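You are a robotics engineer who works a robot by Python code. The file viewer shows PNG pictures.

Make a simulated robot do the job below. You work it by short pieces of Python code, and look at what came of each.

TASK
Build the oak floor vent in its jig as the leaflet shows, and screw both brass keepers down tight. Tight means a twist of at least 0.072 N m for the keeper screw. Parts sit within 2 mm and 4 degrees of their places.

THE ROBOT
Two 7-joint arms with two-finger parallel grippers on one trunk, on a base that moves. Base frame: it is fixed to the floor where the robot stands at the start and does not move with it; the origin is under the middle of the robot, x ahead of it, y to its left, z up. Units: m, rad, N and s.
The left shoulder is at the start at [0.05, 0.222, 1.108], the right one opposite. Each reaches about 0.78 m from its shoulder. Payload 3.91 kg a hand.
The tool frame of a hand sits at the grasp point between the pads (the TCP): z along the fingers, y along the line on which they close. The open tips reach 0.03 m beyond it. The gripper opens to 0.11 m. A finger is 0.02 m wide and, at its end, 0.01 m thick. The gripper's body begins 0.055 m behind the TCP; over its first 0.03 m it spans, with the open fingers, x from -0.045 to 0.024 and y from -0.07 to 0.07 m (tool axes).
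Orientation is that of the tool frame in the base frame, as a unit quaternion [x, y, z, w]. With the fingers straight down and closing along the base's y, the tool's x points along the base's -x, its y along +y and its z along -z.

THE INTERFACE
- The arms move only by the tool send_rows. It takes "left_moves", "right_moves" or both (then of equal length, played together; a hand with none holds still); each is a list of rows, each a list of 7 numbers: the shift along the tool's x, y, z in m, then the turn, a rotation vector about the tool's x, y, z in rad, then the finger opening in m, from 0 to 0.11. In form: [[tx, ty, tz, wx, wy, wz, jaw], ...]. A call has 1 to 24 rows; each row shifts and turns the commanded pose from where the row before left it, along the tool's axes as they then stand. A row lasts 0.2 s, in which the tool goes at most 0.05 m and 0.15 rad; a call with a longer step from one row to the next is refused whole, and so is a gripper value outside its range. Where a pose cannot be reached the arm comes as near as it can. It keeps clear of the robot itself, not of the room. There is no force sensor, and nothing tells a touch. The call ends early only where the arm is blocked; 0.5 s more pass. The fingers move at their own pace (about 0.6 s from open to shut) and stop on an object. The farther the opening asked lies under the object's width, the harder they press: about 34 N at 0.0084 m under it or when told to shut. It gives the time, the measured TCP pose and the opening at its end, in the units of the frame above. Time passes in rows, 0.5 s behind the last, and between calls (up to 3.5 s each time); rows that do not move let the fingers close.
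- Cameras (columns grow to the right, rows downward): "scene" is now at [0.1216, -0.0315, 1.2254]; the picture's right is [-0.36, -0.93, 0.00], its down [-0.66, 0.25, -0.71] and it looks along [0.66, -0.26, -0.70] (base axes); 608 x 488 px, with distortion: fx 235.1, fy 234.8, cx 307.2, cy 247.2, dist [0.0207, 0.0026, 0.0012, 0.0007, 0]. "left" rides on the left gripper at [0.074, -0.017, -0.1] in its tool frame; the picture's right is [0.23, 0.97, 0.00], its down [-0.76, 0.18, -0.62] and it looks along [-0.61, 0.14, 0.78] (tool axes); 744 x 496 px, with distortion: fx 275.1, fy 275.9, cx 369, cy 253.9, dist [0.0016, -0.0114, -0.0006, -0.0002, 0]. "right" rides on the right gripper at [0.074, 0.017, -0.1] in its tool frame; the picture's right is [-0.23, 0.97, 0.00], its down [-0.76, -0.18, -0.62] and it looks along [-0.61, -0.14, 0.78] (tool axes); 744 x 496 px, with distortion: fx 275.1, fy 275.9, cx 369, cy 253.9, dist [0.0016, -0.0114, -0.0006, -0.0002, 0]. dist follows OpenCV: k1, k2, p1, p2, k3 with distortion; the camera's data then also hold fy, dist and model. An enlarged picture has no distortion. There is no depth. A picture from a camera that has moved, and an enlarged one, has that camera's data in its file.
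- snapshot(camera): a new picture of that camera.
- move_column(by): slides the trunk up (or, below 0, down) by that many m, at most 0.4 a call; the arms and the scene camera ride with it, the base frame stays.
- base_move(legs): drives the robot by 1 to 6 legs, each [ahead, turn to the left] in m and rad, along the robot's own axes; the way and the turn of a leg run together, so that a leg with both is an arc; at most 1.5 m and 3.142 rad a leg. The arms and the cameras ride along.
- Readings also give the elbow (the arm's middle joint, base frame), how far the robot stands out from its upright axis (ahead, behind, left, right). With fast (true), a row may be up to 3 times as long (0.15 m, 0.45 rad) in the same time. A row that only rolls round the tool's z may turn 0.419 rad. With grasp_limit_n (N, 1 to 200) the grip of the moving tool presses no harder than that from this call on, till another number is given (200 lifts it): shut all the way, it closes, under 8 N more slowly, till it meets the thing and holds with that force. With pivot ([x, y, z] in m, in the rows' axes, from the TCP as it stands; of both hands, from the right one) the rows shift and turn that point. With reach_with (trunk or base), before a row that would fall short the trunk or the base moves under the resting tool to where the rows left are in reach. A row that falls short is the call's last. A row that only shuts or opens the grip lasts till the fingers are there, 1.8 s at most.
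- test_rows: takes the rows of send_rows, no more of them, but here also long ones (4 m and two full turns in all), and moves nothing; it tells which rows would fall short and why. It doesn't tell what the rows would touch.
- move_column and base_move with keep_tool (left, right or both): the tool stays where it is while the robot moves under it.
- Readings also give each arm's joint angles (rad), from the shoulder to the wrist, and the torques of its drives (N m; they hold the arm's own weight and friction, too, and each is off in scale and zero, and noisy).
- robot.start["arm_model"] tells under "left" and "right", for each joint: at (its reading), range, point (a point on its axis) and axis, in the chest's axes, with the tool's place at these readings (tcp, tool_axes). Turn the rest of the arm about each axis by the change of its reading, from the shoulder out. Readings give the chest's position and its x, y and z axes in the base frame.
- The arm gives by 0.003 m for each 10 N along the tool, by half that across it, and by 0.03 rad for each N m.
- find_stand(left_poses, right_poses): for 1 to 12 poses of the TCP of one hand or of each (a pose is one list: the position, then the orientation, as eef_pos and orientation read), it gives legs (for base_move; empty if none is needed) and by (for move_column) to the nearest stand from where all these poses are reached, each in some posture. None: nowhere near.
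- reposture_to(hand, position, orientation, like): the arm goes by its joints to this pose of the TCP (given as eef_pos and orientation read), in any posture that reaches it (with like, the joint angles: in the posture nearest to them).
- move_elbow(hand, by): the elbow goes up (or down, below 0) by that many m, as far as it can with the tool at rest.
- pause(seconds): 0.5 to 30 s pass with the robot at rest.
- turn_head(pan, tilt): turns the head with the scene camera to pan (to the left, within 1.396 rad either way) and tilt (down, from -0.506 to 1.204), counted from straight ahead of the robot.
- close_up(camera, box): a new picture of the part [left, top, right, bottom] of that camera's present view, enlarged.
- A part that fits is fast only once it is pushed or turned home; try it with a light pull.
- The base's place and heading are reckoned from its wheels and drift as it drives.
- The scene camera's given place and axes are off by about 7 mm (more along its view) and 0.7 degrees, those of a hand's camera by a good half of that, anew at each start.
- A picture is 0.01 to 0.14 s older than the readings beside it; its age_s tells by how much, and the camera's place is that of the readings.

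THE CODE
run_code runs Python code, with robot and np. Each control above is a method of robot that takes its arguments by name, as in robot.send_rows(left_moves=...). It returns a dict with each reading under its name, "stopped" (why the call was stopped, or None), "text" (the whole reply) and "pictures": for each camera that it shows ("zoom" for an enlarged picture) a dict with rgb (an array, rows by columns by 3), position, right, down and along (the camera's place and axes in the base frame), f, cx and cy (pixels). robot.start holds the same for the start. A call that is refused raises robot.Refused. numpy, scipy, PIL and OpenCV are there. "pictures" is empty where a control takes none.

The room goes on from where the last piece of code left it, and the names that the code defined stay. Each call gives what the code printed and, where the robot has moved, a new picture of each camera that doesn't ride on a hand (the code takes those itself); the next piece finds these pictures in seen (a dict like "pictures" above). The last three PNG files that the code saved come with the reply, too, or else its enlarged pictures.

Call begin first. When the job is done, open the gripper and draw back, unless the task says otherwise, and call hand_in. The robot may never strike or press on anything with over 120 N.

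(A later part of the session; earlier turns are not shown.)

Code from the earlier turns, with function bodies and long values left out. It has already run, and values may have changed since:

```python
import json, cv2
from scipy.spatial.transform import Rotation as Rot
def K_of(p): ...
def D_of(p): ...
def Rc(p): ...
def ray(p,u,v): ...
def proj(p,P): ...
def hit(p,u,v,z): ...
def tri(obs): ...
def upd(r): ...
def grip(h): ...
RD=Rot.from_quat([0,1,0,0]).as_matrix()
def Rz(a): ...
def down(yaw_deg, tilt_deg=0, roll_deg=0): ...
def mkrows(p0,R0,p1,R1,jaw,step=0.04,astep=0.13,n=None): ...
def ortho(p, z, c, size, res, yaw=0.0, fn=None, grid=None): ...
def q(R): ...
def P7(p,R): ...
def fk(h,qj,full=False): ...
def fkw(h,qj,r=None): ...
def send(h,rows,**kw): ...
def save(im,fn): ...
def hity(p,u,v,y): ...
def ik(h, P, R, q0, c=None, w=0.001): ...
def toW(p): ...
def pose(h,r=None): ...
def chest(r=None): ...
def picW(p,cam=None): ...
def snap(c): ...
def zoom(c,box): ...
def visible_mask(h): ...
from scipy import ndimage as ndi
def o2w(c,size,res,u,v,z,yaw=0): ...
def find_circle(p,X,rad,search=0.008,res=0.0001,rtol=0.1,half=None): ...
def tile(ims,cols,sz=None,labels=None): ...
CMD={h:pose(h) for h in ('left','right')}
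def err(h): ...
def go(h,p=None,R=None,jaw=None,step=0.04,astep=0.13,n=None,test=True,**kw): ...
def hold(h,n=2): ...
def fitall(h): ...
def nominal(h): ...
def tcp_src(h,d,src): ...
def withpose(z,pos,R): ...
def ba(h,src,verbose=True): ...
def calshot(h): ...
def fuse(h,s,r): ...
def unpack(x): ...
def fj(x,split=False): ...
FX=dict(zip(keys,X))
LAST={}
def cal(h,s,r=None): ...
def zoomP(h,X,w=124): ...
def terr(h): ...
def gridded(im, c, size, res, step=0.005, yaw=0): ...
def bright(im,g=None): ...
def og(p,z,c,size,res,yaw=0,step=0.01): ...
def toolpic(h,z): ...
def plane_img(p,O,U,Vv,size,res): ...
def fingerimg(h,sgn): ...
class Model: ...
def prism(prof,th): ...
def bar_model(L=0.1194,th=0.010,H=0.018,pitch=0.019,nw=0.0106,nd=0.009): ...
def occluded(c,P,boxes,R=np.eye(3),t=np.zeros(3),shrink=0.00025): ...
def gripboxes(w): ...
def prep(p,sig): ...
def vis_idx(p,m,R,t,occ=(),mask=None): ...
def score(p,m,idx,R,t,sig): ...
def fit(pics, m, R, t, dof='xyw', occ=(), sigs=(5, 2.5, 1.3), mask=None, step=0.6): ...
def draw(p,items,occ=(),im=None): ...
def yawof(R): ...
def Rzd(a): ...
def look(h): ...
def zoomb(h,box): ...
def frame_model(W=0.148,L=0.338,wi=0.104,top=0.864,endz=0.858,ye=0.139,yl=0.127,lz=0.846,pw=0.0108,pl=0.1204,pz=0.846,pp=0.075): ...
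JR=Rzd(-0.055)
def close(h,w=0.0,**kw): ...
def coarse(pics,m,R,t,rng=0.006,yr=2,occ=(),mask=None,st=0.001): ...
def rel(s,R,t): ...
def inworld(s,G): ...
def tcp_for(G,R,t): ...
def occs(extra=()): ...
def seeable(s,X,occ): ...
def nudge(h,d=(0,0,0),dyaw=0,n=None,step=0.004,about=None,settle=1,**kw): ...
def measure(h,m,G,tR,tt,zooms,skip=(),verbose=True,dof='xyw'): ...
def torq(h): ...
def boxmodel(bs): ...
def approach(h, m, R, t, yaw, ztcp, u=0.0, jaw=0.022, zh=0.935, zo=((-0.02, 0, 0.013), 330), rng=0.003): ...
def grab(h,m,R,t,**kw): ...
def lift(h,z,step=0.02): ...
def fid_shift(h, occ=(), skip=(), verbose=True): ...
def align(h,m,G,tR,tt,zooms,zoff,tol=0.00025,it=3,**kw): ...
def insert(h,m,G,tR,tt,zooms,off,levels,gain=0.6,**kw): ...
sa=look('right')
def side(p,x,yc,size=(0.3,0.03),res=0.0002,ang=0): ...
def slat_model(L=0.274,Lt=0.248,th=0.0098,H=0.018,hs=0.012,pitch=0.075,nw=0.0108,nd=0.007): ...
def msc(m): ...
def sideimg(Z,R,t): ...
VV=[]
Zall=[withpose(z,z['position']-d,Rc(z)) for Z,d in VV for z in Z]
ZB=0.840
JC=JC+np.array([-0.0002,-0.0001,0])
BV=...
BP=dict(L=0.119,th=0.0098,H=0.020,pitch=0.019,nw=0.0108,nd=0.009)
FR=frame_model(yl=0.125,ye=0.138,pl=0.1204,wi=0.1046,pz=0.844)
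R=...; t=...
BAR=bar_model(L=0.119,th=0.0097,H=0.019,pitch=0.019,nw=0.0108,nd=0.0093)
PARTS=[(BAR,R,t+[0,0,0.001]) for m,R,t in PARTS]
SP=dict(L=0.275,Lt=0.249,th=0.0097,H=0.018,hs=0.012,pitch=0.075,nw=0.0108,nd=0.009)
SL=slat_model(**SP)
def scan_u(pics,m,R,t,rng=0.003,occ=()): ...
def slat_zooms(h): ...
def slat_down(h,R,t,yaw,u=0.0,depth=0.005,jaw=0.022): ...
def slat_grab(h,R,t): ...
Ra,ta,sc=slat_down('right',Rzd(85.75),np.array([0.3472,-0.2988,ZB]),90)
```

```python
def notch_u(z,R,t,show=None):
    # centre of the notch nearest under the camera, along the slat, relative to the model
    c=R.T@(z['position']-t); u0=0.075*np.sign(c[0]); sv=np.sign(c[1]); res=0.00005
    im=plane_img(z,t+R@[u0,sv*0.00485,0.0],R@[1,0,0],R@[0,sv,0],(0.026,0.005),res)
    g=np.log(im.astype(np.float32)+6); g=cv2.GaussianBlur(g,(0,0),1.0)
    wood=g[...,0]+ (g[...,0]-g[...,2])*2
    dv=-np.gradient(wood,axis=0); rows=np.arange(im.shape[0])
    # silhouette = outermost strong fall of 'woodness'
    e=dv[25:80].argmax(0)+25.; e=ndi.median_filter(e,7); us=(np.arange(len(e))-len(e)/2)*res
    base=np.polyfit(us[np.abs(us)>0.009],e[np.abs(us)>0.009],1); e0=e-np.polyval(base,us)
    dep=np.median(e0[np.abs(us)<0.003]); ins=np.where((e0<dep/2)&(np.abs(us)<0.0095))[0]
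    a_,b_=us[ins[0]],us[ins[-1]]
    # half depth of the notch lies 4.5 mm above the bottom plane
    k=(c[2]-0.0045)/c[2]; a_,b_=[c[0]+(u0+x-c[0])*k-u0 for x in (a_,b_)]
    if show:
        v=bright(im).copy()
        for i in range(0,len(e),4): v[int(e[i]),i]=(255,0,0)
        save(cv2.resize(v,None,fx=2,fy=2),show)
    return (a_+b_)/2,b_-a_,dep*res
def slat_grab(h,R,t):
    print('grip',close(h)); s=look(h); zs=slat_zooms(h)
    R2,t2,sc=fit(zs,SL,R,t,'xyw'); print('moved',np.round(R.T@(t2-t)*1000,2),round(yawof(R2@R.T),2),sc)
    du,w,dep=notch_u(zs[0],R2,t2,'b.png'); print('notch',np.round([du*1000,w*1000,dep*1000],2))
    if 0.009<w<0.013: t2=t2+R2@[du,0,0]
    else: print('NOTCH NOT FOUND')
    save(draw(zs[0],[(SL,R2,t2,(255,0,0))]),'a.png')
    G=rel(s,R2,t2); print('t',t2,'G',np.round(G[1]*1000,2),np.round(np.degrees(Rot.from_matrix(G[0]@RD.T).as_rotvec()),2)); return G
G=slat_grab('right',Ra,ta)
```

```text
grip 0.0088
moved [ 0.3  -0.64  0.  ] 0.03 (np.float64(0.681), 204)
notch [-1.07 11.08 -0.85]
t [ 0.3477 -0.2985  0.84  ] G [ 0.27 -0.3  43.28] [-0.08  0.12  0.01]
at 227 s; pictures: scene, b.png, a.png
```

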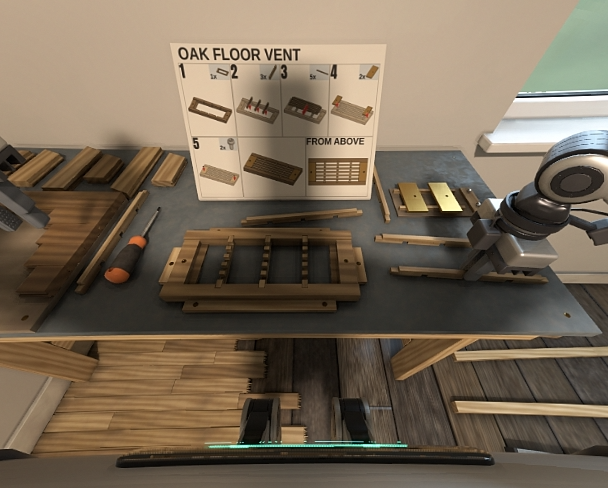

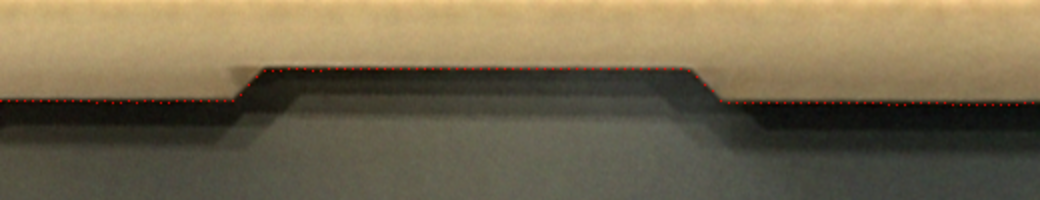

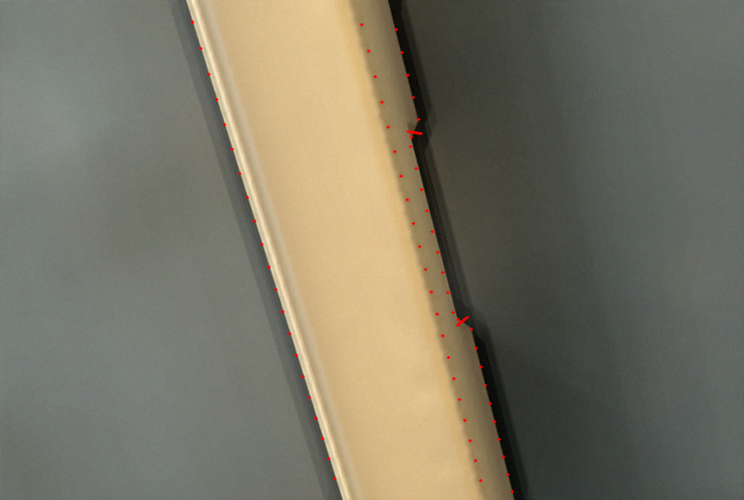

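```python
def shifted(z,d): return withpose(z,z['position']-d,Rc(z))
def allmodel():
    E=[];B=[]
    for m,R,t in [(FR,JR,JC)]+PARTS:
        E+=list(m.edges@R.T+t)
    return Model(E,np.zeros((0,6)),ds=0.0015)
def measure_slat(h,G,k,show=False):
    s=look(h); Rp,tp=inworld(s,G); oc=occs([(FR,JR,JC),(SL,Rp,tp)])
    zb=[zoomP(h,JC+[0.019*k*0.5,yb,0.862],w) for yb,w in ((0.07,220),(0,230),(-0.07,280))]
    Rw,d,sc=fit(zb,allmodel(),np.eye(3),np.zeros(3),'xyz',occ=oc,sigs=(3,1.3))
    zs=slat_zooms(h); Rq,tq,sc2=fit(zs,SL,Rp,tp,'xw',sigs=(2.5,1.3),occ=occs([(FR,JR,JC)]))
    rows=[]
    for (m,R,t),z in zip(PARTS[:3],zb):
        Rb_,tb_,scb=fit([z],m,R,t+d,'xy',occ=oc,sigs=(2.5,1.3))
        n=tb_+Rb_@[0.019*k,0,0]; yb=round((t[1]-JC[1])/0.075)*0.075
        c=tq+Rq@[yb*np.sign(Rq[1,0]),0,0]; rows.append(np.r_[(c-n)[:2],scb[0],scb[1]])
    rows=np.array(rows); zoff=tq[2]-d[2]-0.846
    ex=rows[:,0]; off=np.array([ex@[0.25,0.35,0.4],rows[:,1]@[0.1,0.3,0.6],zoff]); dy=-np.degrees((ex[0]-ex[2])/0.15)
    print('x per bar',np.round(ex*1000,2),'y per bar',np.round(rows[:,1]*1000,2),'z',round(zoff*1000,2),'yaw',round(dy,2),'| d',np.round(d*1000,2),sc[0],rows[:,2],rows[:,3],'slip',round((tq-tp)[0]*1000,2),round(yawof(Rq@Rp.T),2),'terr',terr(h))
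    if show: save(np.vstack([draw(z,[(SL,Rq,tq,(255,0,0))],im=draw(z,[(m,R,t+d,(0,255,0)) for m,R,t in PARTS],occ=[(bx,R,t+d) for bx,R,t in oc[:-1]]+oc[-1:])) for z in zb[1:]]),'a.png')
    return off,dy,(Rq,tq)
def slat_hover(h,G,k,ztravel=0.935):
    RS=JR@Rzd(90); Rn=inworld({'tcp':CMD[h]},G)[0]
    tS=JC+JR@np.array([0.019*k,0,0.846])
    print(go(h,*tcp_for(G,RS,tS+[0,0,0.045])))
    print(go(h,*tcp_for(G,RS,tS+[0,0,0.021]),step=0.012)); hold(h)
    return RS,tS
lift('right',0.935,step=0.015); print(grip('right'))
k=-2
RS,tS=slat_hover('right',G,k)
off,dy,pq=measure_slat('right',G,k,True); save(LAST['right'],'b.png')
```

```text
0.0088
[-2.68 -0.17  0.02 -0.03  0.01 -0.01]
[-1.08 -0.93  1.52  0.07 -0.06 -0.17]
x per bar [-2.63 -1.74 -1.84] y per bar [-0.88 -0.52 -0.38] z 21.72 yaw 0.3 | d [ 0.18  0.3  -0.07] 0.712 [0.    0.799 0.826] [  1. 105. 177.] slip -0.19 0.06 terr [-1.62 -0.61  0.66  0.17 -0.01 -0.1 ]
at 232 s; pictures: scene, a.png, b.png
```

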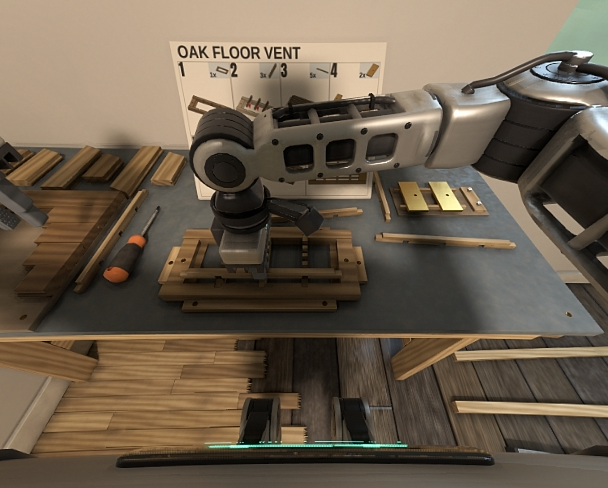

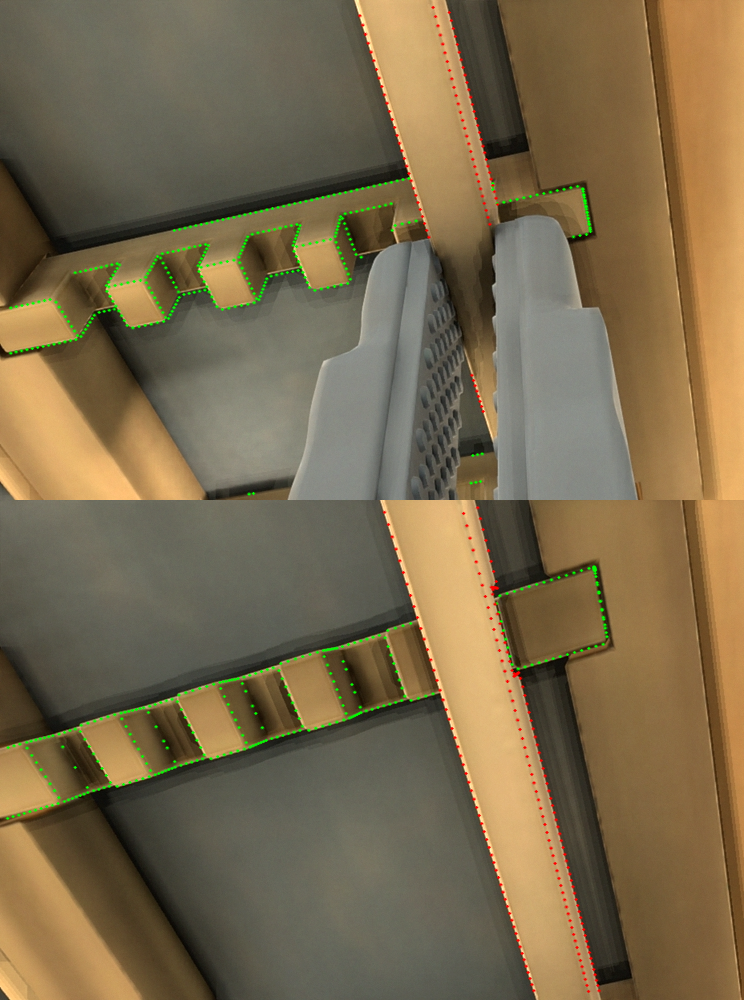

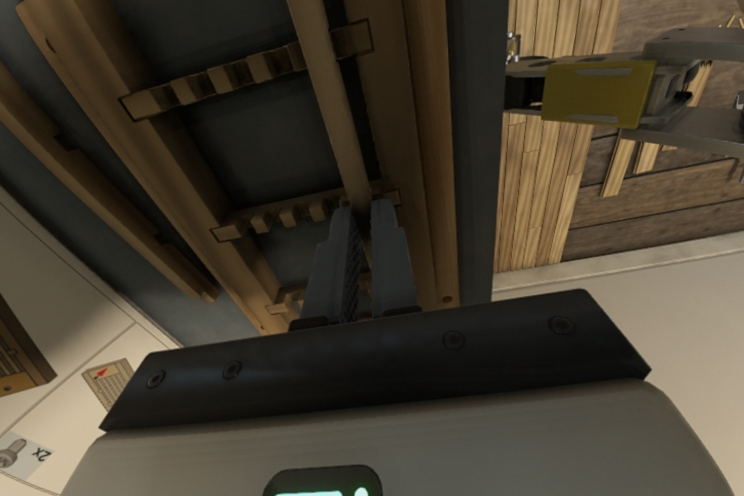

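```python
for h_,uv in (('right',(372,316)),('left',(372,294))):
    o,d_=ray(toolpic(h_,LAST[h_]),*uv); print(h_,o+d_*(-0.055-o[2])/d_[2])
def gripboxes(w):
    w=w/2-0.0003
    return np.array([(-0.0112,0.0112,w,w+0.0115,-0.055,0.0305),(-0.0112,0.0112,-w-0.0115,-w,-0.055,0.0305),(-0.012,0.012,w,w+0.016,-0.055,0.008),(-0.012,0.012,-w-0.016,-w,-0.055,0.008),(-0.045,0.024,-0.08,0.08,-0.1,-0.054)])
nudge('right',(0.0018,0.0005,-0.0095),step=0.003)
off,dy,pq=measure_slat('right',G,k,True)
save(bright(zoomP('right',JC+[-0.02,0.075,0.86],180)),'b.png')
```

```text
right [ 0.0232  0.0079 -0.055 ]
left [ 0.0259 -0.0067 -0.055 ]
x per bar [-0.99  0.71  0.8 ] y per bar [-0.2 -0.1 -0.1] z 11.58 yaw 0.69 | d [ 0.29  0.82 -0.21] 0.676 [0.605 0.776 0.812] [ 26. 100. 183.] slip -0.25 0.09 terr [-0.78 -0.34 -0.14  0.19 -0.07 -0.05]
at 233 s; pictures: scene, a.png, b.png
```

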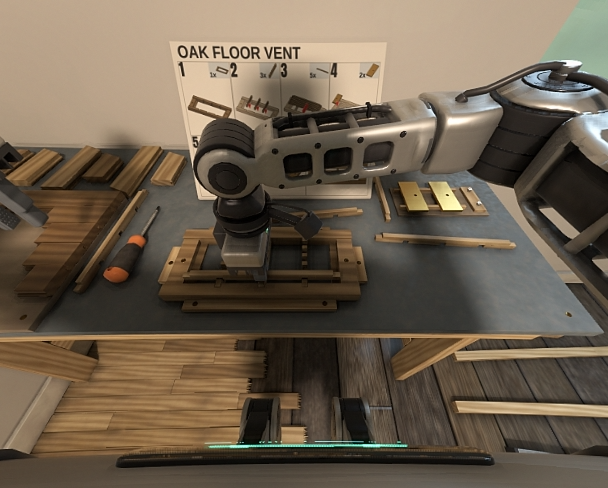

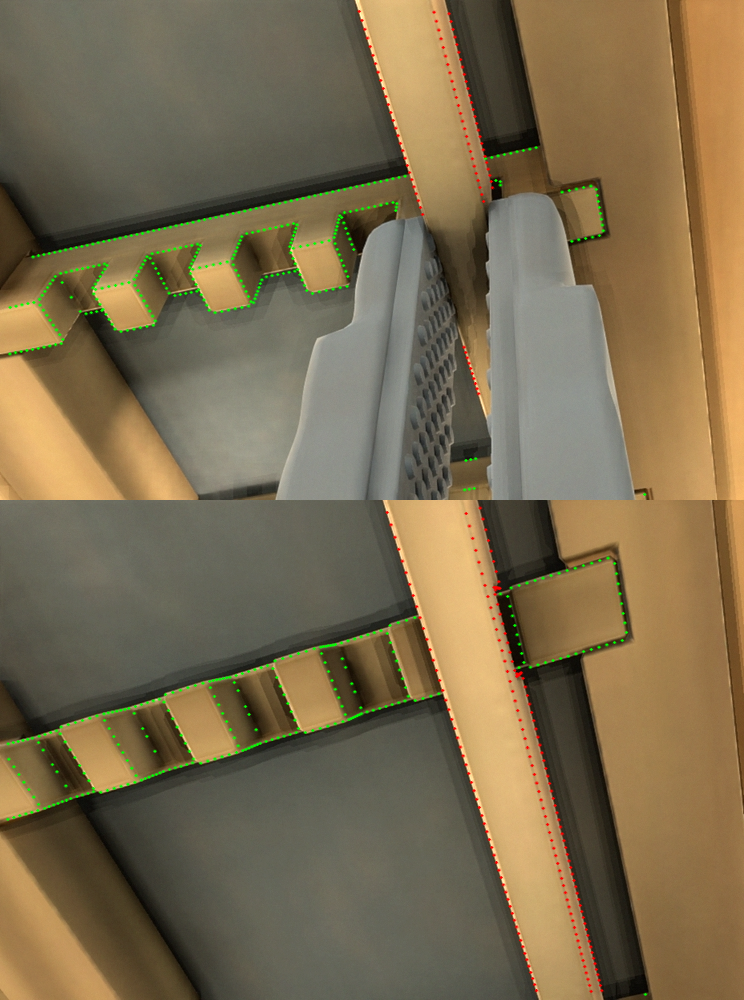

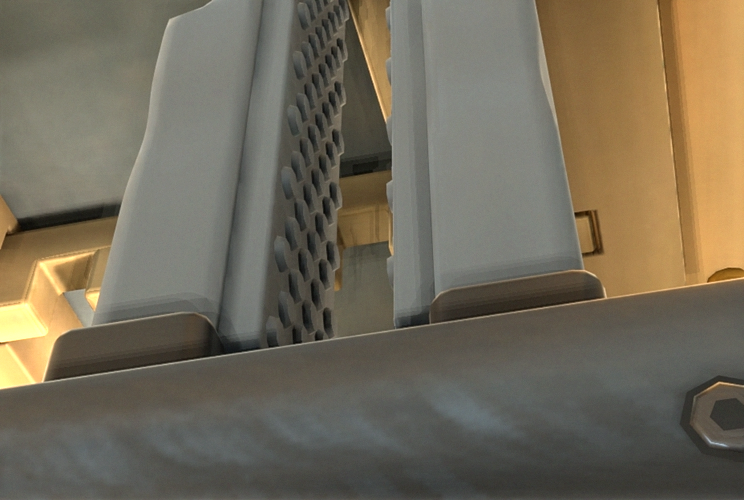

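```python
def measure_slat(h,G,k,show=False):
    s=look(h); Rp,tp=inworld(s,G); oc=occs([(FR,JR,JC),(SL,Rp,tp)])
    zb=[zoomP(h,JC+[0.019*k*0.4,yb,0.862],w) for yb,w in ((0,240),(-0.07,290))]
    Rw,d,sc=fit(zb,allmodel(),np.eye(3),np.zeros(3),'xyz',occ=oc,sigs=(3,1.3))
    zs=slat_zooms(h); Rq,tq,sc2=fit(zs,SL,Rp,tp,'xw',sigs=(2.5,1.3),occ=occs([(FR,JR,JC)]))
    rows=[]
    for (m,R,t),z in zip(PARTS[1:3],zb):
        Rb_,tb_,scb=fit([z],m,R,t+d,'xy',occ=oc,sigs=(2.5,1.3))
        n=tb_+Rb_@[0.019*k,0,0]; yb=round((t[1]-JC[1])/0.075)*0.075
        c=tq+Rq@[yb*np.sign(Rq[1,0]),0,0]; rows.append(np.r_[(c-n)[:2],scb[0],scb[1]])
    rows=np.array(rows); zoff=tq[2]-d[2]-0.846
    dy=(yawof(Rq)-yawof(JR)-90+90)%180-90
    xf=tq[0]-d[0]-(JC[0]+0.019*k)
    off=np.array([(rows[0,0]+xf)/2,rows[:,1]@[0.35,0.65],zoff])
    print('x bars',np.round(rows[:,0]*1000,2),'x frame',round(xf*1000,2),'y',np.round(rows[:,1]*1000,2),'z',round(zoff*1000,2),'yaw',round(dy,2),'| d',np.round(d*1000,2),sc[0],rows[:,2],'slip',round((tq-tp)[0]*1000,2),round(yawof(Rq@Rp.T),2),'terr',terr(h),'tq',torq(h))
    if show: save(np.vstack([draw(z,[(SL,Rq,tq,(255,0,0))],im=draw(z,[(m,R,t+d,(0,255,0)) for m,R,t in PARTS],occ=[(bx,R,t+d) for bx,R,t in oc[:-1]]+oc[-1:])) for z in zb]),'a.png')
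    return off,dy,(Rq,tq)
def slat_align(h,G,k,zl=0.0112,it=4):
    for i in range(it):
        off,dy,pq=measure_slat(h,G,k)
        if np.abs(off[:2]).max()<0.0003 and abs(off[2]-zl)<0.001 and abs(dy)<0.2: break
        g=1.0 if i==0 else 0.7
        if i<it-1: nudge(h,(-g*off[0],-g*off[1],(zl-off[2]) if abs(zl-off[2])>0.0007 else 0),dyaw=-dy*g if abs(dy)>0.12 else 0,about=pq[1],step=0.003)
    return off,dy,pq
off,dy,pq=slat_align('right',G,k)
```

```text
x bars [0.65 0.8 ] x frame 0.46 y [-0.07  0.01] z 11.27 yaw 0.04 | d [0.37 0.84 0.1 ] 0.68 [0.701 0.768] slip -0.24 0.09 terr [-0.78 -0.34 -0.14  0.19 -0.07 -0.05] tq [ 7.18  0.74  7.08 -0.05  0.05 -0.01 -0.02]
x bars [0.73 0.9 ] x frame 0.53 y [-0.04 -0.18] z 11.49 yaw 0.01 | d [ 0.2   0.72 -0.09] 0.674 [0.794 0.798] slip -0.24 0.08 terr [-0.29 -0.46 -0.1   0.18 -0.03 -0.07] tq [ 7.51  0.54  7.07 -0.13  0.04 -0.01 -0.05]
x bars [-0.12 -0.14] x frame -0.39 y [-0.33 -0.12] z 11.3 yaw 0.01 | d [0.5  0.35 0.37] 0.719 [0.703 0.77 ] slip -0.24 0.08 terr [-0.51 -0.96  0.17  0.17 -0.07 -0.07] tq [ 7.19  0.08  7.14 -0.24  0.05 -0.01 -0.07]
at 235 s; pictures: scene, 847_zoom.png, 848_zoom.png, 849_zoom.png
```

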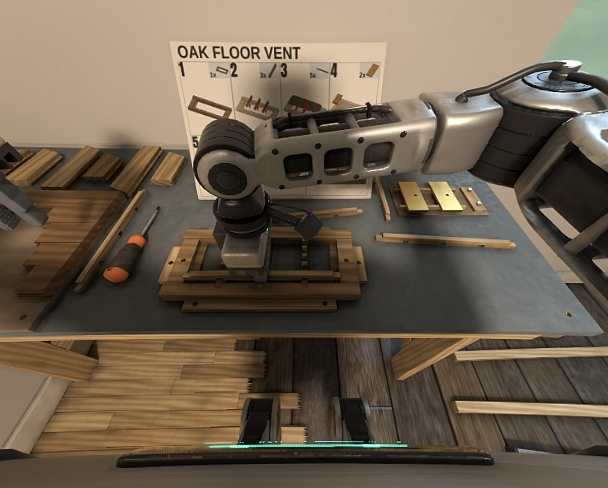

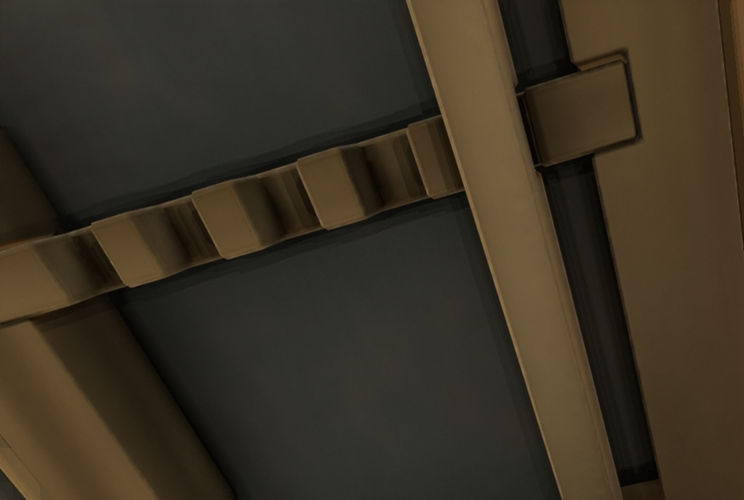

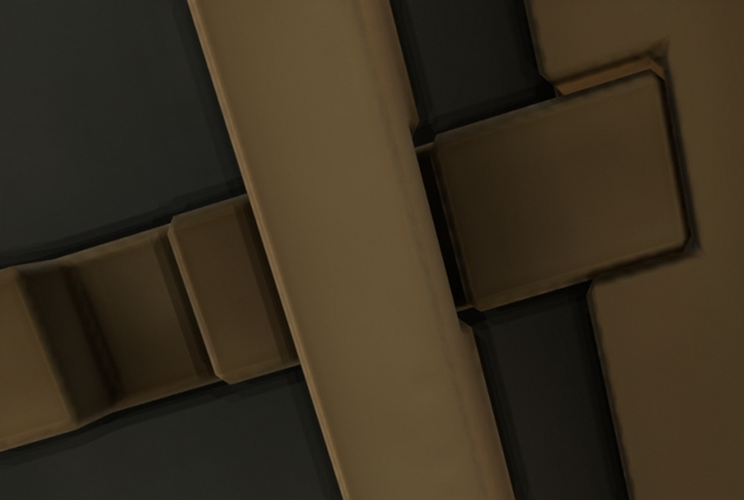

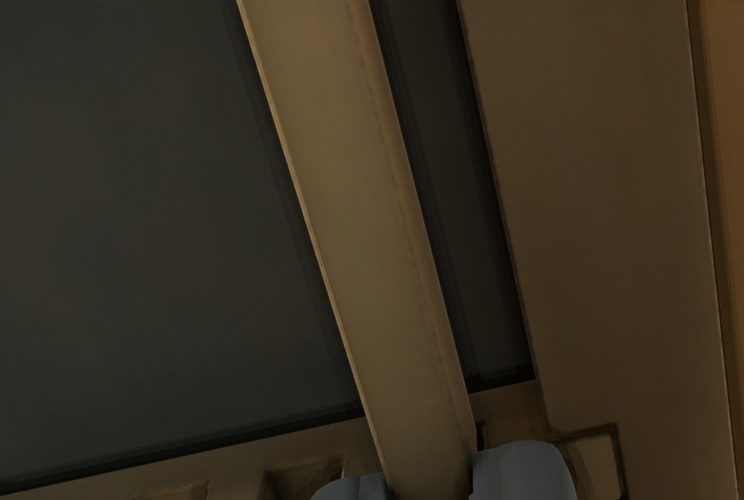

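```python
if np.abs(off[:2]).max()<0.0004:
    zt=0.018-(G[1][2]-0.03)+0.0008
    print('aim',zt)
    nudge('right',(-0.5*off[0],-0.5*off[1],zt-off[2]),step=0.0015)
    off,dy,pq=measure_slat('right',G,k,True)
```

```text
aim 0.005516028772580771
x bars [-0.12 -0.28] x frame -0.39 y [-0.01  0.13] z 5.95 yaw -0.12 | d [ 0.68  1.   -0.58] 0.752 [0.788 0.808] slip -0.0 -0.03 terr [-0.67 -0.38 -0.34  0.17 -0.05 -0.09] tq [ 7.24  0.57  7.28 -0.07  0.05  0.01 -0.07]
at 236 s; pictures: scene, a.png
```

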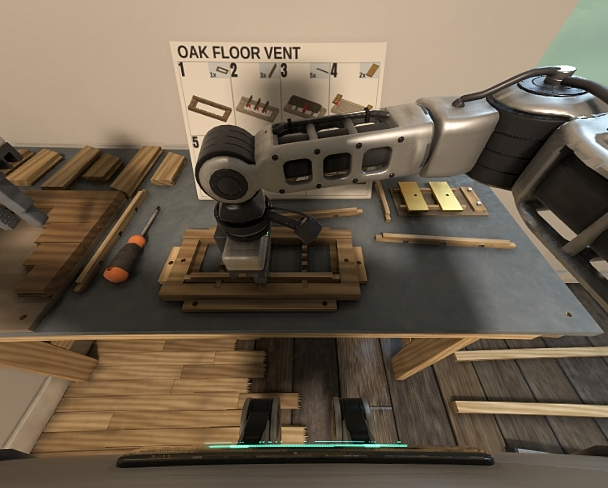

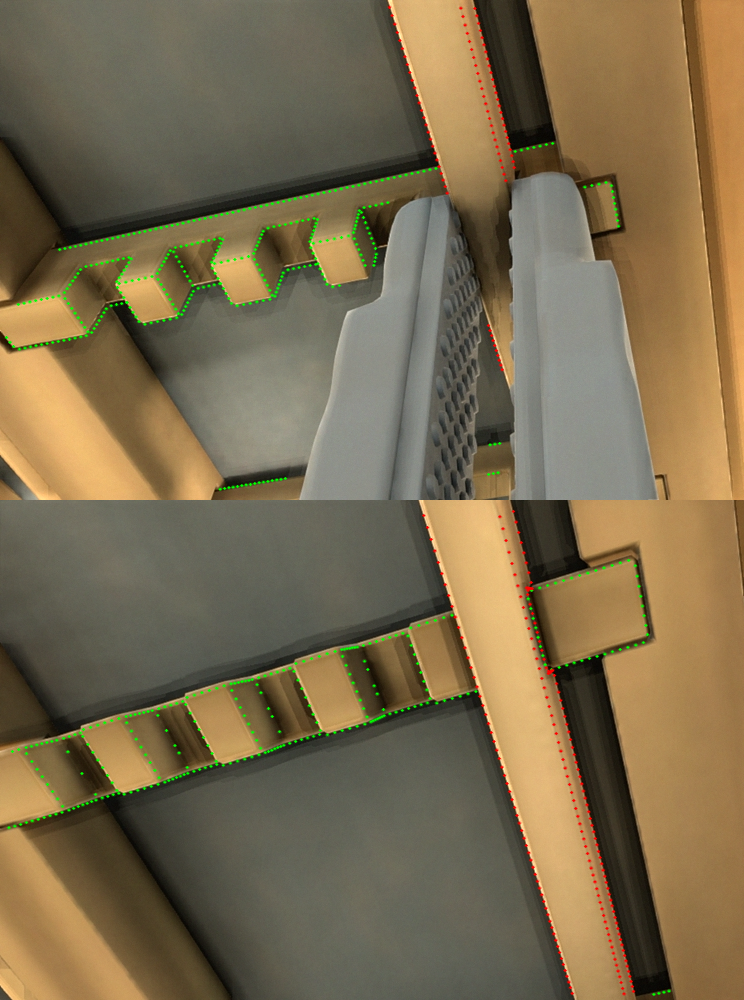

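```python
nudge('right',(0,0,-0.0007))
print(close('right',0.016)); nudge('right',(0,0,0.02),step=0.01)
def slat_height(h,k):
    s=look(h); oc=occs([(FR,JR,JC)]); RS=JR@Rzd(90); tS=JC+JR@np.array([0.019*k,0,0.846])
    zb=[zoomP(h,JC+[0.019*k*0.7,yb,0.862],w) for yb,w in ((0,200),(-0.07,200))]
    save(np.vstack([bright(z) for z in zb]),'a.png')
slat_height('right',k)
def scene_jig(fn='b.png',box=(160,215,365,310)):
    save(bright(zoom('scene',box)),fn)
S=snap('scene'); save(np.vstack([bright(zoom('scene',b_)) for b_ in ((165,245,265,295),(265,245,365,295))]),'b.png')
```

```text
0.016
at 239 s; pictures: scene, a.png, b.png
```

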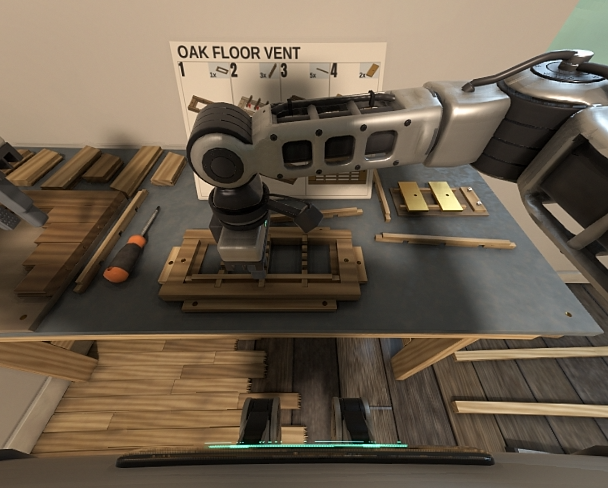

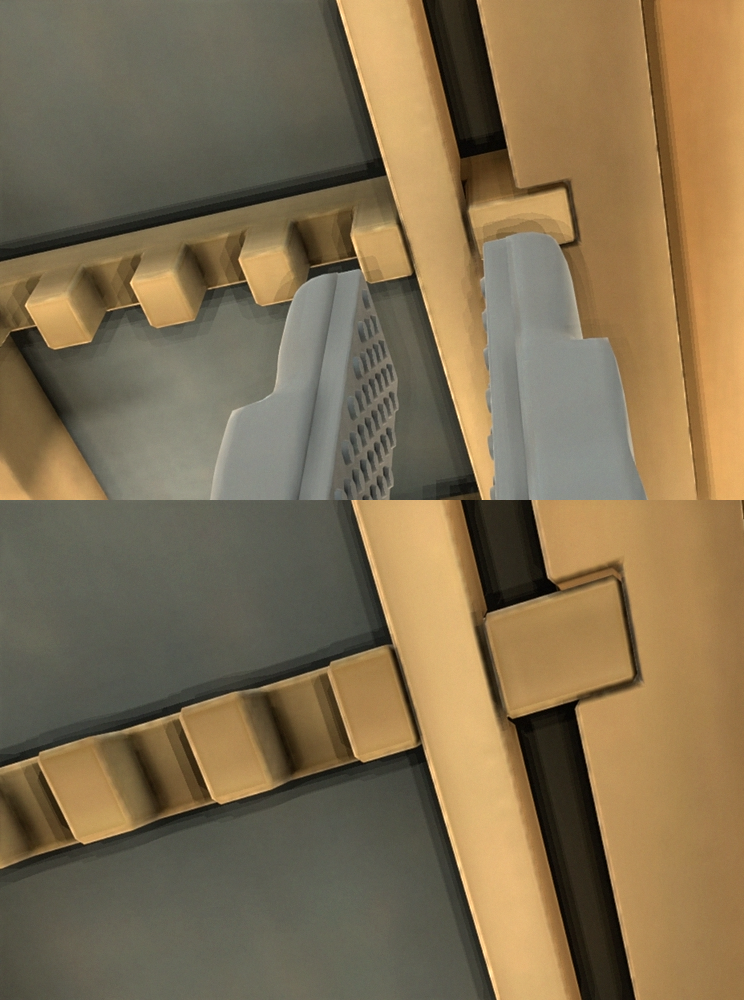

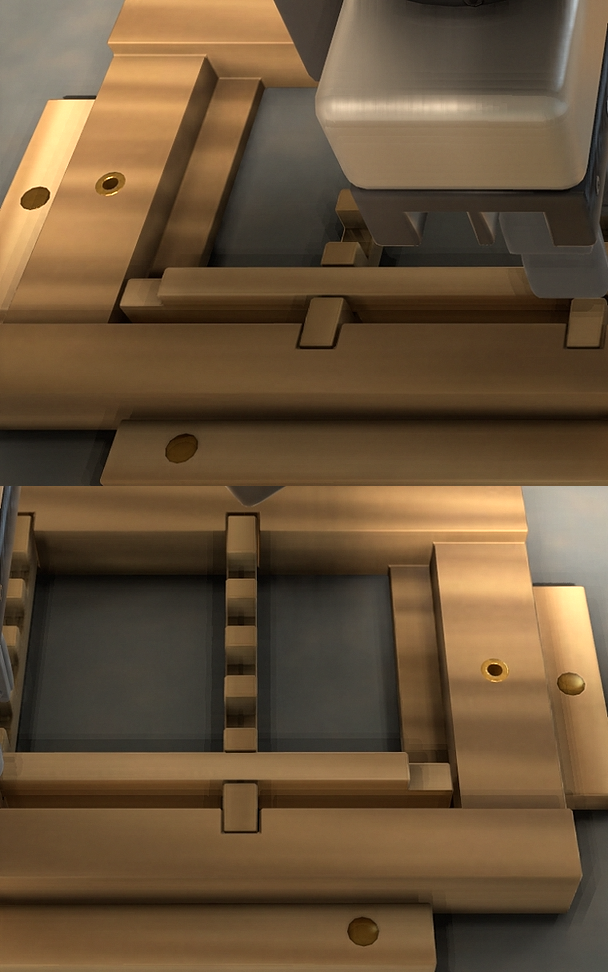

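```python
PARTS.append((SL,JR@Rzd(90),JC+JR@np.array([0.019*k,0,0.846])))
def slat_find(h,c,yawp,yawh,rng=0.004):
    # look from above with the near end in view
    R=Rzd(yawp); p=np.array([c[0],c[1],0.95])+down(yawh)@[0.04,0,0]
    go(h,p,down(yawh),jaw=0.022); hold(h); s=look(h); P,Rt=s['tcp']
    t=np.array([c[0],c[1],ZB]); e=Rt[:,0]
    Z=[zoomP(h,t+e*0.115+[0,0,0.012],230),zoomP(h,t+e*0.05+[0,0,0.012],230)]
    R,t=coarse(Z,SL,R,t,rng=rng,yr=1.0); R,t,sc=fit(Z,SL,R,t,'xyw'); du,q_=scan_u(Z,SL,R,t,rng=0.008); t=t+R@[du,0,0]
    R,t,sc=fit(Z,SL,R,t,'xyw',sigs=(1.3,)); print('found',t,round(yawof(R),2),sc,du,q_)
    save(draw(Z[0],[(SL,R,t,(255,0,0))]),'c.png'); return R,t,sc[0]
lift('right',0.95)
Rs_,ts_,sc=slat_find('right',(0.427,-0.2853),85.7,85.7); assert sc>0.5
Rs_,ts_,sc=slat_down('right',Rs_,ts_,90); assert sc>0.45
G=slat_grab('right',Rs_,ts_)
```

```text
found [ 0.4273 -0.284   0.84  ] 85.55 (np.float64(0.777), 513) -4.85722573273506e-17 26.29479626176237
down [ 0.4281 -0.2838  0.84  ] 85.44 (np.float64(0.69), 221) in tool [-1.55 -0.41 43.29] [ 0.23 -1.27  0.29  0.01  0.02 -0.15]
grip 0.0086
moved [-0.54  0.35  0.  ] 0.04 (np.float64(0.64), 205)
notch [-0.21 10.99 -0.93]
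t [ 0.4277 -0.2845  0.84  ] G [-1.09 -0.09 43.38] [ 0.01  0.01 -0.09]
at 246 s; pictures: scene, c.png, b.png, a.png
```

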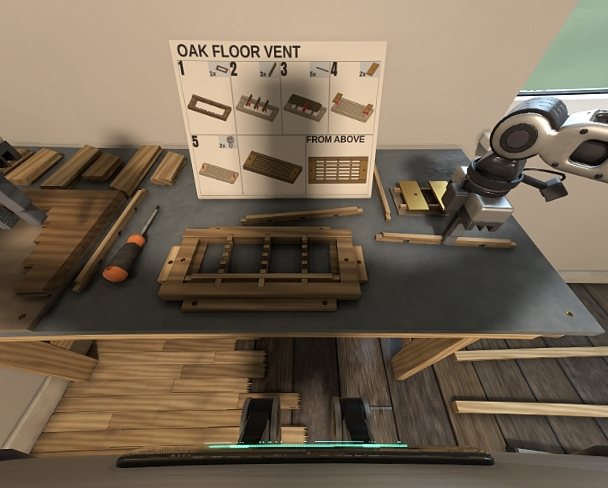

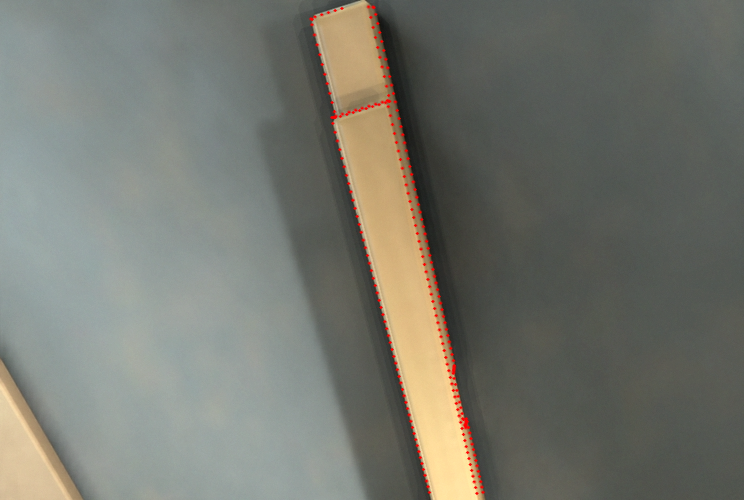

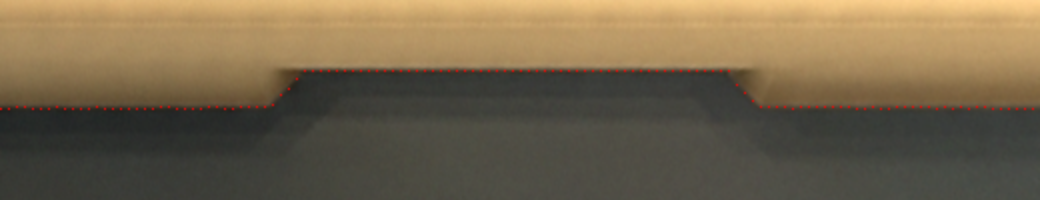

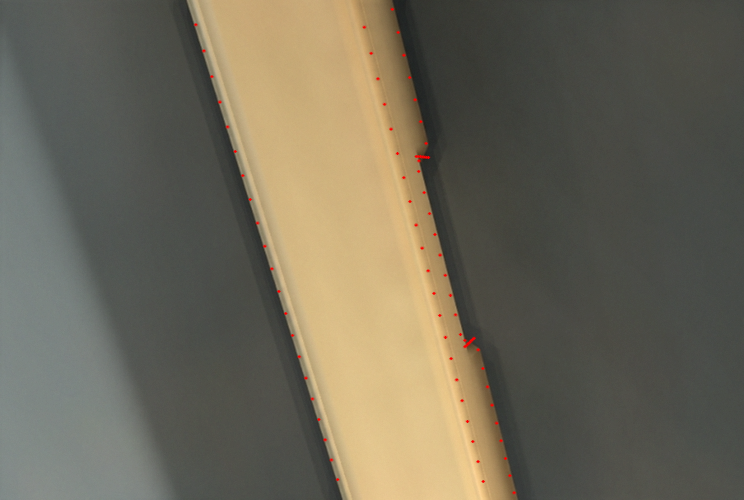

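```python
def slat_place(h,G,k):
    RS,tS=slat_hover(h,G,k)
    off,dy,pq=measure_slat(h,G,k)
    nudge(h,(-off[0],-off[1],0.0112-off[2]),dyaw=-dy if abs(dy)>0.12 else 0,about=pq[1],step=0.003)
    off,dy,pq=slat_align(h,G,k,it=5)
    if np.abs(off[:2]).max()>0.0004: print('NOT ALIGNED'); return False
    zt=0.018-(G[1][2]-0.03)+0.0005
    nudge(h,(-0.5*off[0],-0.5*off[1],zt-off[2]),step=0.0015)
    off,dy,pq=measure_slat(h,G,k,True)
    return off[2]<0.0068
def slat_release(h,k):
    print(close(h,0.016)); nudge(h,(0,0,0.02),step=0.01)
    PARTS.append((SL,JR@Rzd(90),JC+JR@np.array([0.019*k,0,0.846])))
    s=look(h); save(bright(zoomP(h,JC+[0.019*k*0.5,-0.04,0.862],330)),'c.png')
    save(np.hstack([bright(zoom('scene',b_)) for b_ in ((165,228,265,295),(265,228,365,295))]),'b.png')
lift('right',0.935,step=0.015); assert grip('right')>0.006
k=-1
ok=slat_place('right',G,k); print(ok)
if ok: slat_release('right',k)
```

```text
[-0.82 -0.19  0.72 -0.1   0.06  0.09]
[ 0.18 -0.4   0.22 -0.1   0.06  0.09]
x bars [0.24 0.25] x frame 0.36 y [-1.79 -1.42] z 21.52 yaw 0.02 | d [0.18 1.17 0.14] 0.726 [0.726 0.786] slip 0.03 -0.04 terr [ 0.6  -0.8   0.66 -0.07  0.13  0.07] tq [ 7.74 -0.23  7.18  0.01  0.06 -0.01 -0.02]
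x bars [-1.13 -0.89] x frame -1.14 y [0.04 0.05] z 10.55 yaw 0.04 | d [ 0.4   1.87 -0.45] 0.728 [0.796 0.84 ] slip 0.03 -0.04 terr [-0.39 -0.26 -0.57 -0.07  0.09  0.07] tq [ 7.39  0.38  7.25  0.12  0.05  0.   -0.05]
x bars [ 0.32 -0.71] x frame -0.13 y [0.35 0.05] z 9.8 yaw 0.04 | d [ 0.43  1.54 -0.12] 0.734 [0.79  0.781] slip 0.02 -0.04 terr [-0.49 -0.4  -0.99 -0.08  0.09  0.07] tq [ 7.41 -0.16  7.16  0.17  0.03 -0.01 -0.02]
x bars [ 0.15 -0.18] x frame -0.17 y [0.18 0.16] z 11.77 yaw 0.08 | d [-0.09  1.3   0.12] 0.693 [0.677 0.77 ] slip 0.03 -0.04 terr [-0.98 -0.44 -0.18 -0.09  0.1   0.12] tq [ 7.66  0.09  7.02  0.01  0.05  0.   -0.05]
x bars [-0.55 -0.76] x frame -0.87 y [-0.28 -0.04] z 5.34 yaw 0.01 | d [ 0.81  1.23 -0.67] 0.717 [0.806 0.795] slip 0.02 -0.03 terr [-0.78 -0.79 -0.76 -0.1   0.09  0.05] tq [ 7.59  0.07  6.93  0.19  0.14 -0.07 -0.07]
True
0.0158
at 258 s; pictures: scene, a.png, c.png, b.png
```

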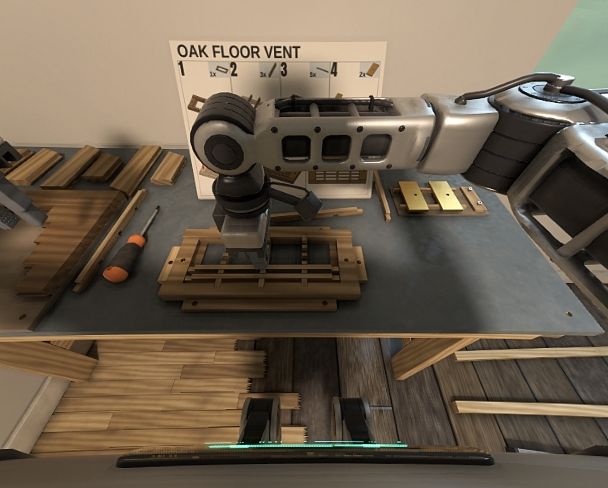

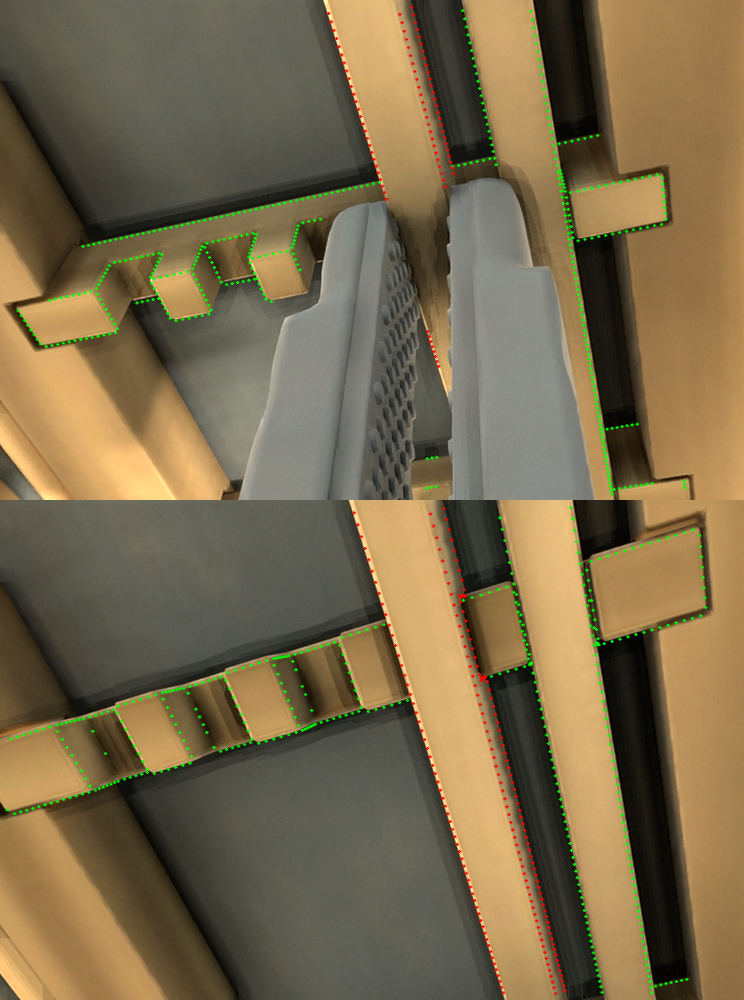

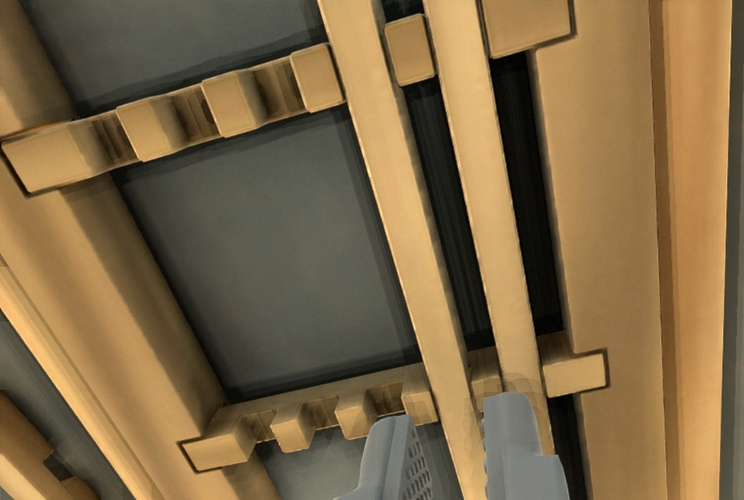

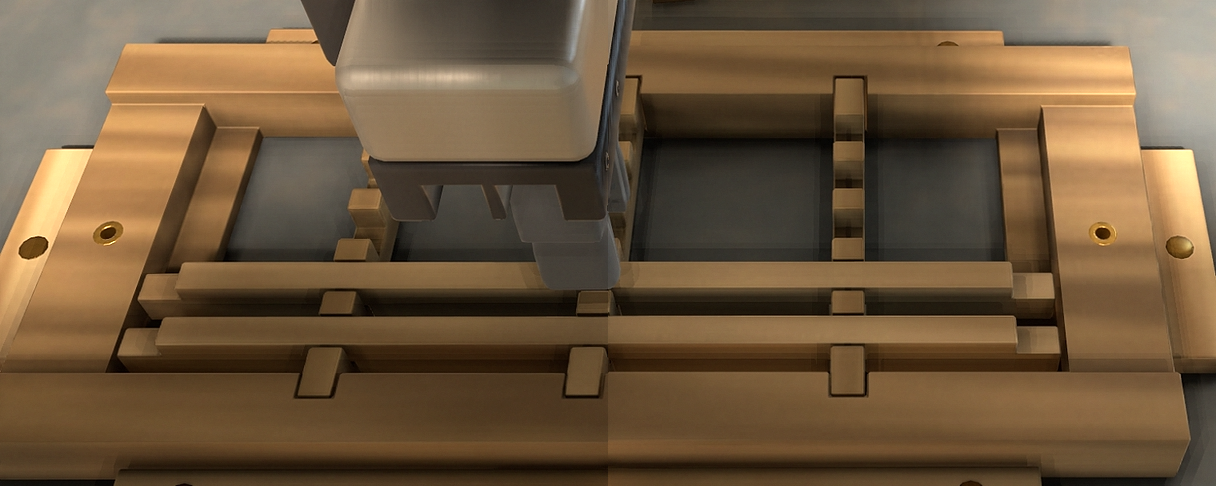

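```python
lift('right',0.95)
Rs_,ts_,sc=slat_find('right',(0.497,0.006),97,97,rng=0.007); assert sc>0.5
Rs_,ts_,sc=slat_down('right',Rs_,ts_,90); assert sc>0.45
G=slat_grab('right',Rs_,ts_)
```

```text
found [0.5012 0.0065 0.84  ] 96.78 (np.float64(0.766), 563) -4.85722573273506e-17 39.14306841548711
down [0.5013 0.0067 0.84  ] 96.67 (np.float64(0.695), 219) in tool [-0.82 -0.85 42.38] [-0.67 -0.78 -0.62  0.06  0.    0.21]
down [0.5014 0.006  0.84  ] 96.69 (np.float64(0.697), 218) in tool [-0.24 -0.82 42.37] [-1.45 -0.97 -1.25  0.05  0.01  0.21]
down [0.5018 0.0067 0.84  ] 96.62 (np.float64(0.691), 219) in tool [ 0.01  0.21 43.66] [-0.82 -0.09 -0.6   0.1   0.01  0.18]
grip 0.0089
moved [-0.02 -0.5   0.  ] 0.08 (np.float64(0.689), 205)
notch [-0.17 10.99 -0.84]
t [0.5023 0.0065 0.84  ] G [ 0.3  -0.25 43.47] [-0.06  0.11  0.26]
at 265 s; pictures: scene, c.png, b.png, a.png
```

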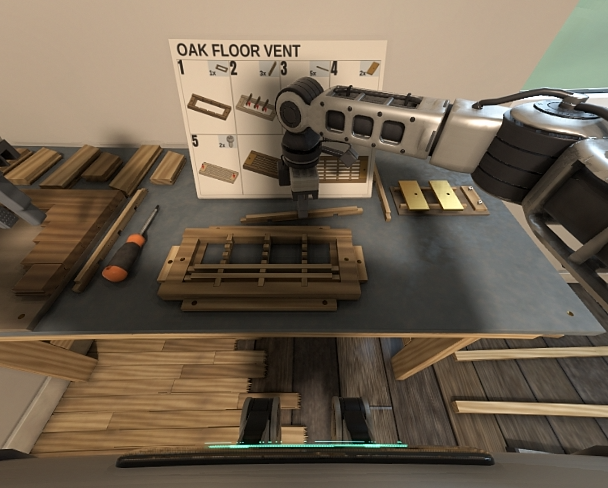

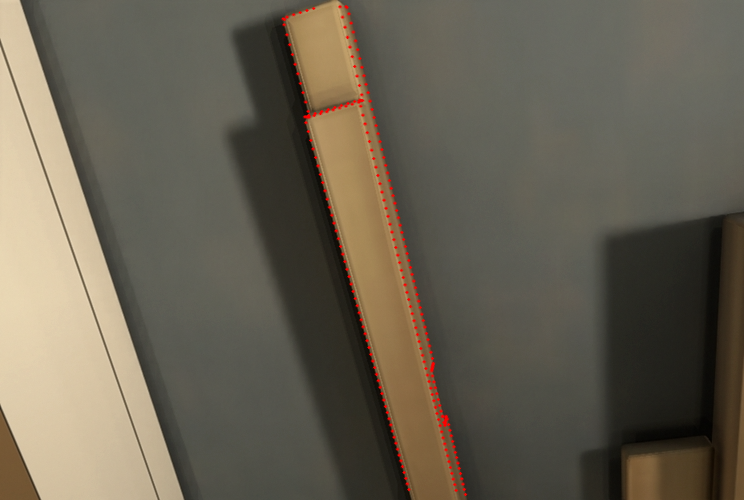

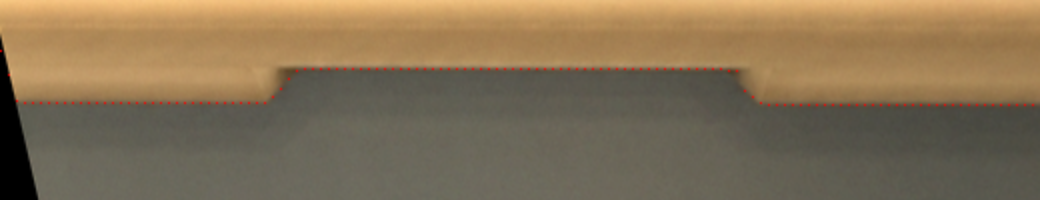

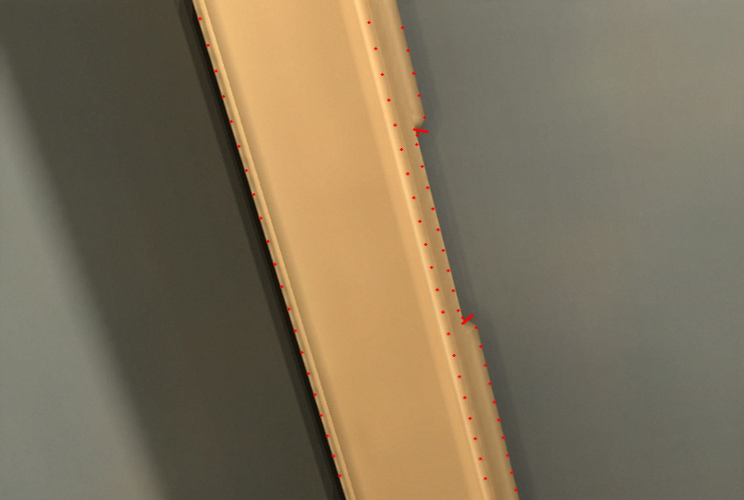

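```python
lift('right',0.935,step=0.015); assert grip('right')>0.006
k=0
ok=slat_place('right',G,k); print(ok)
if ok: slat_release('right',k)
```

```text
[ 1.04 -0.22 -0.77 -0.02 -0.01 -0.17]
[-0.65  0.52 -0.47 -0.02 -0.01 -0.1 ]
x bars [-0.99 -0.67] x frame -0.71 y [-0.35 -0.15] z 20.62 yaw 0.21 | d [0.08 1.99 0.17] 0.741 [0.746 0.783] slip -0.05 0.16 terr [-0.58  0.9  -0.21 -0.01 -0.01  0.04] tq [ 7.86 -0.25  7.24  0.05  0.05 -0.02 -0.04]
x bars [-0.33 -0.25] x frame 0.07 y [-0.69 -0.71] z 11.32 yaw 0.19 | d [-0.28  1.63 -0.33] 0.738 [0.804 0.838] slip -0.1 0.22 terr [-0.92 -0.06 -0.59 -0.03  0.04  0.18] tq [ 8.2  -0.42  7.31  0.18  0.06 -0.02 -0.05]
x bars [-0.21 -0.63] x frame 0.2 y [-0.64 -0.6 ] z 11.33 yaw -0.26 | d [-0.    0.99 -0.04] 0.745 [0.773 0.819] slip -0.1 0.23 terr [-0.6  -1.27 -0.3  -0.07  0.1  -0.09] tq [ 7.5  -0.1   7.01  0.19  0.06 -0.01 -0.02]
x bars [-0.16 -0.68] x frame 0.15 y [-0.71 -0.51] z 11.18 yaw -0.27 | d [0.05 0.98 0.03] 0.745 [0.735 0.784] slip -0.09 0.23 terr [-0.6  -1.7  -0.37 -0.08  0.11 -0.28] tq [ 7.76 -0.06  7.25  0.25  0.05 -0.01 -0.05]
x bars [-0.17  0.05] x frame 0.12 y [0.27 0.18] z 11.08 yaw 0.28 | d [ 0.03  2.2  -0.22] 0.726 [0.824 0.841] slip -0.09 0.24 terr [-0.73 -0.03 -0.72 -0.05 -0.    0.07] tq [ 7.83 -0.22  7.15  0.24  0.04  0.1  -0.04]
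x bars [-1.01 -0.74] x frame -0.51 y [0.11 0.22] z 11.73 yaw 0.29 | d [-0.04  1.98 -0.16] 0.724 [0.803 0.854] slip -0.09 0.24 terr [-1.43 -0.13 -0.01  0.01  0.01  0.28] tq [ 7.46 -0.02  7.1   0.18  0.02  0.02 -0.01]
NOT ALIGNED
False
at 274 s; pictures: scene, 1021_zoom.png, 1022_zoom.png, 1023_zoom.png
```

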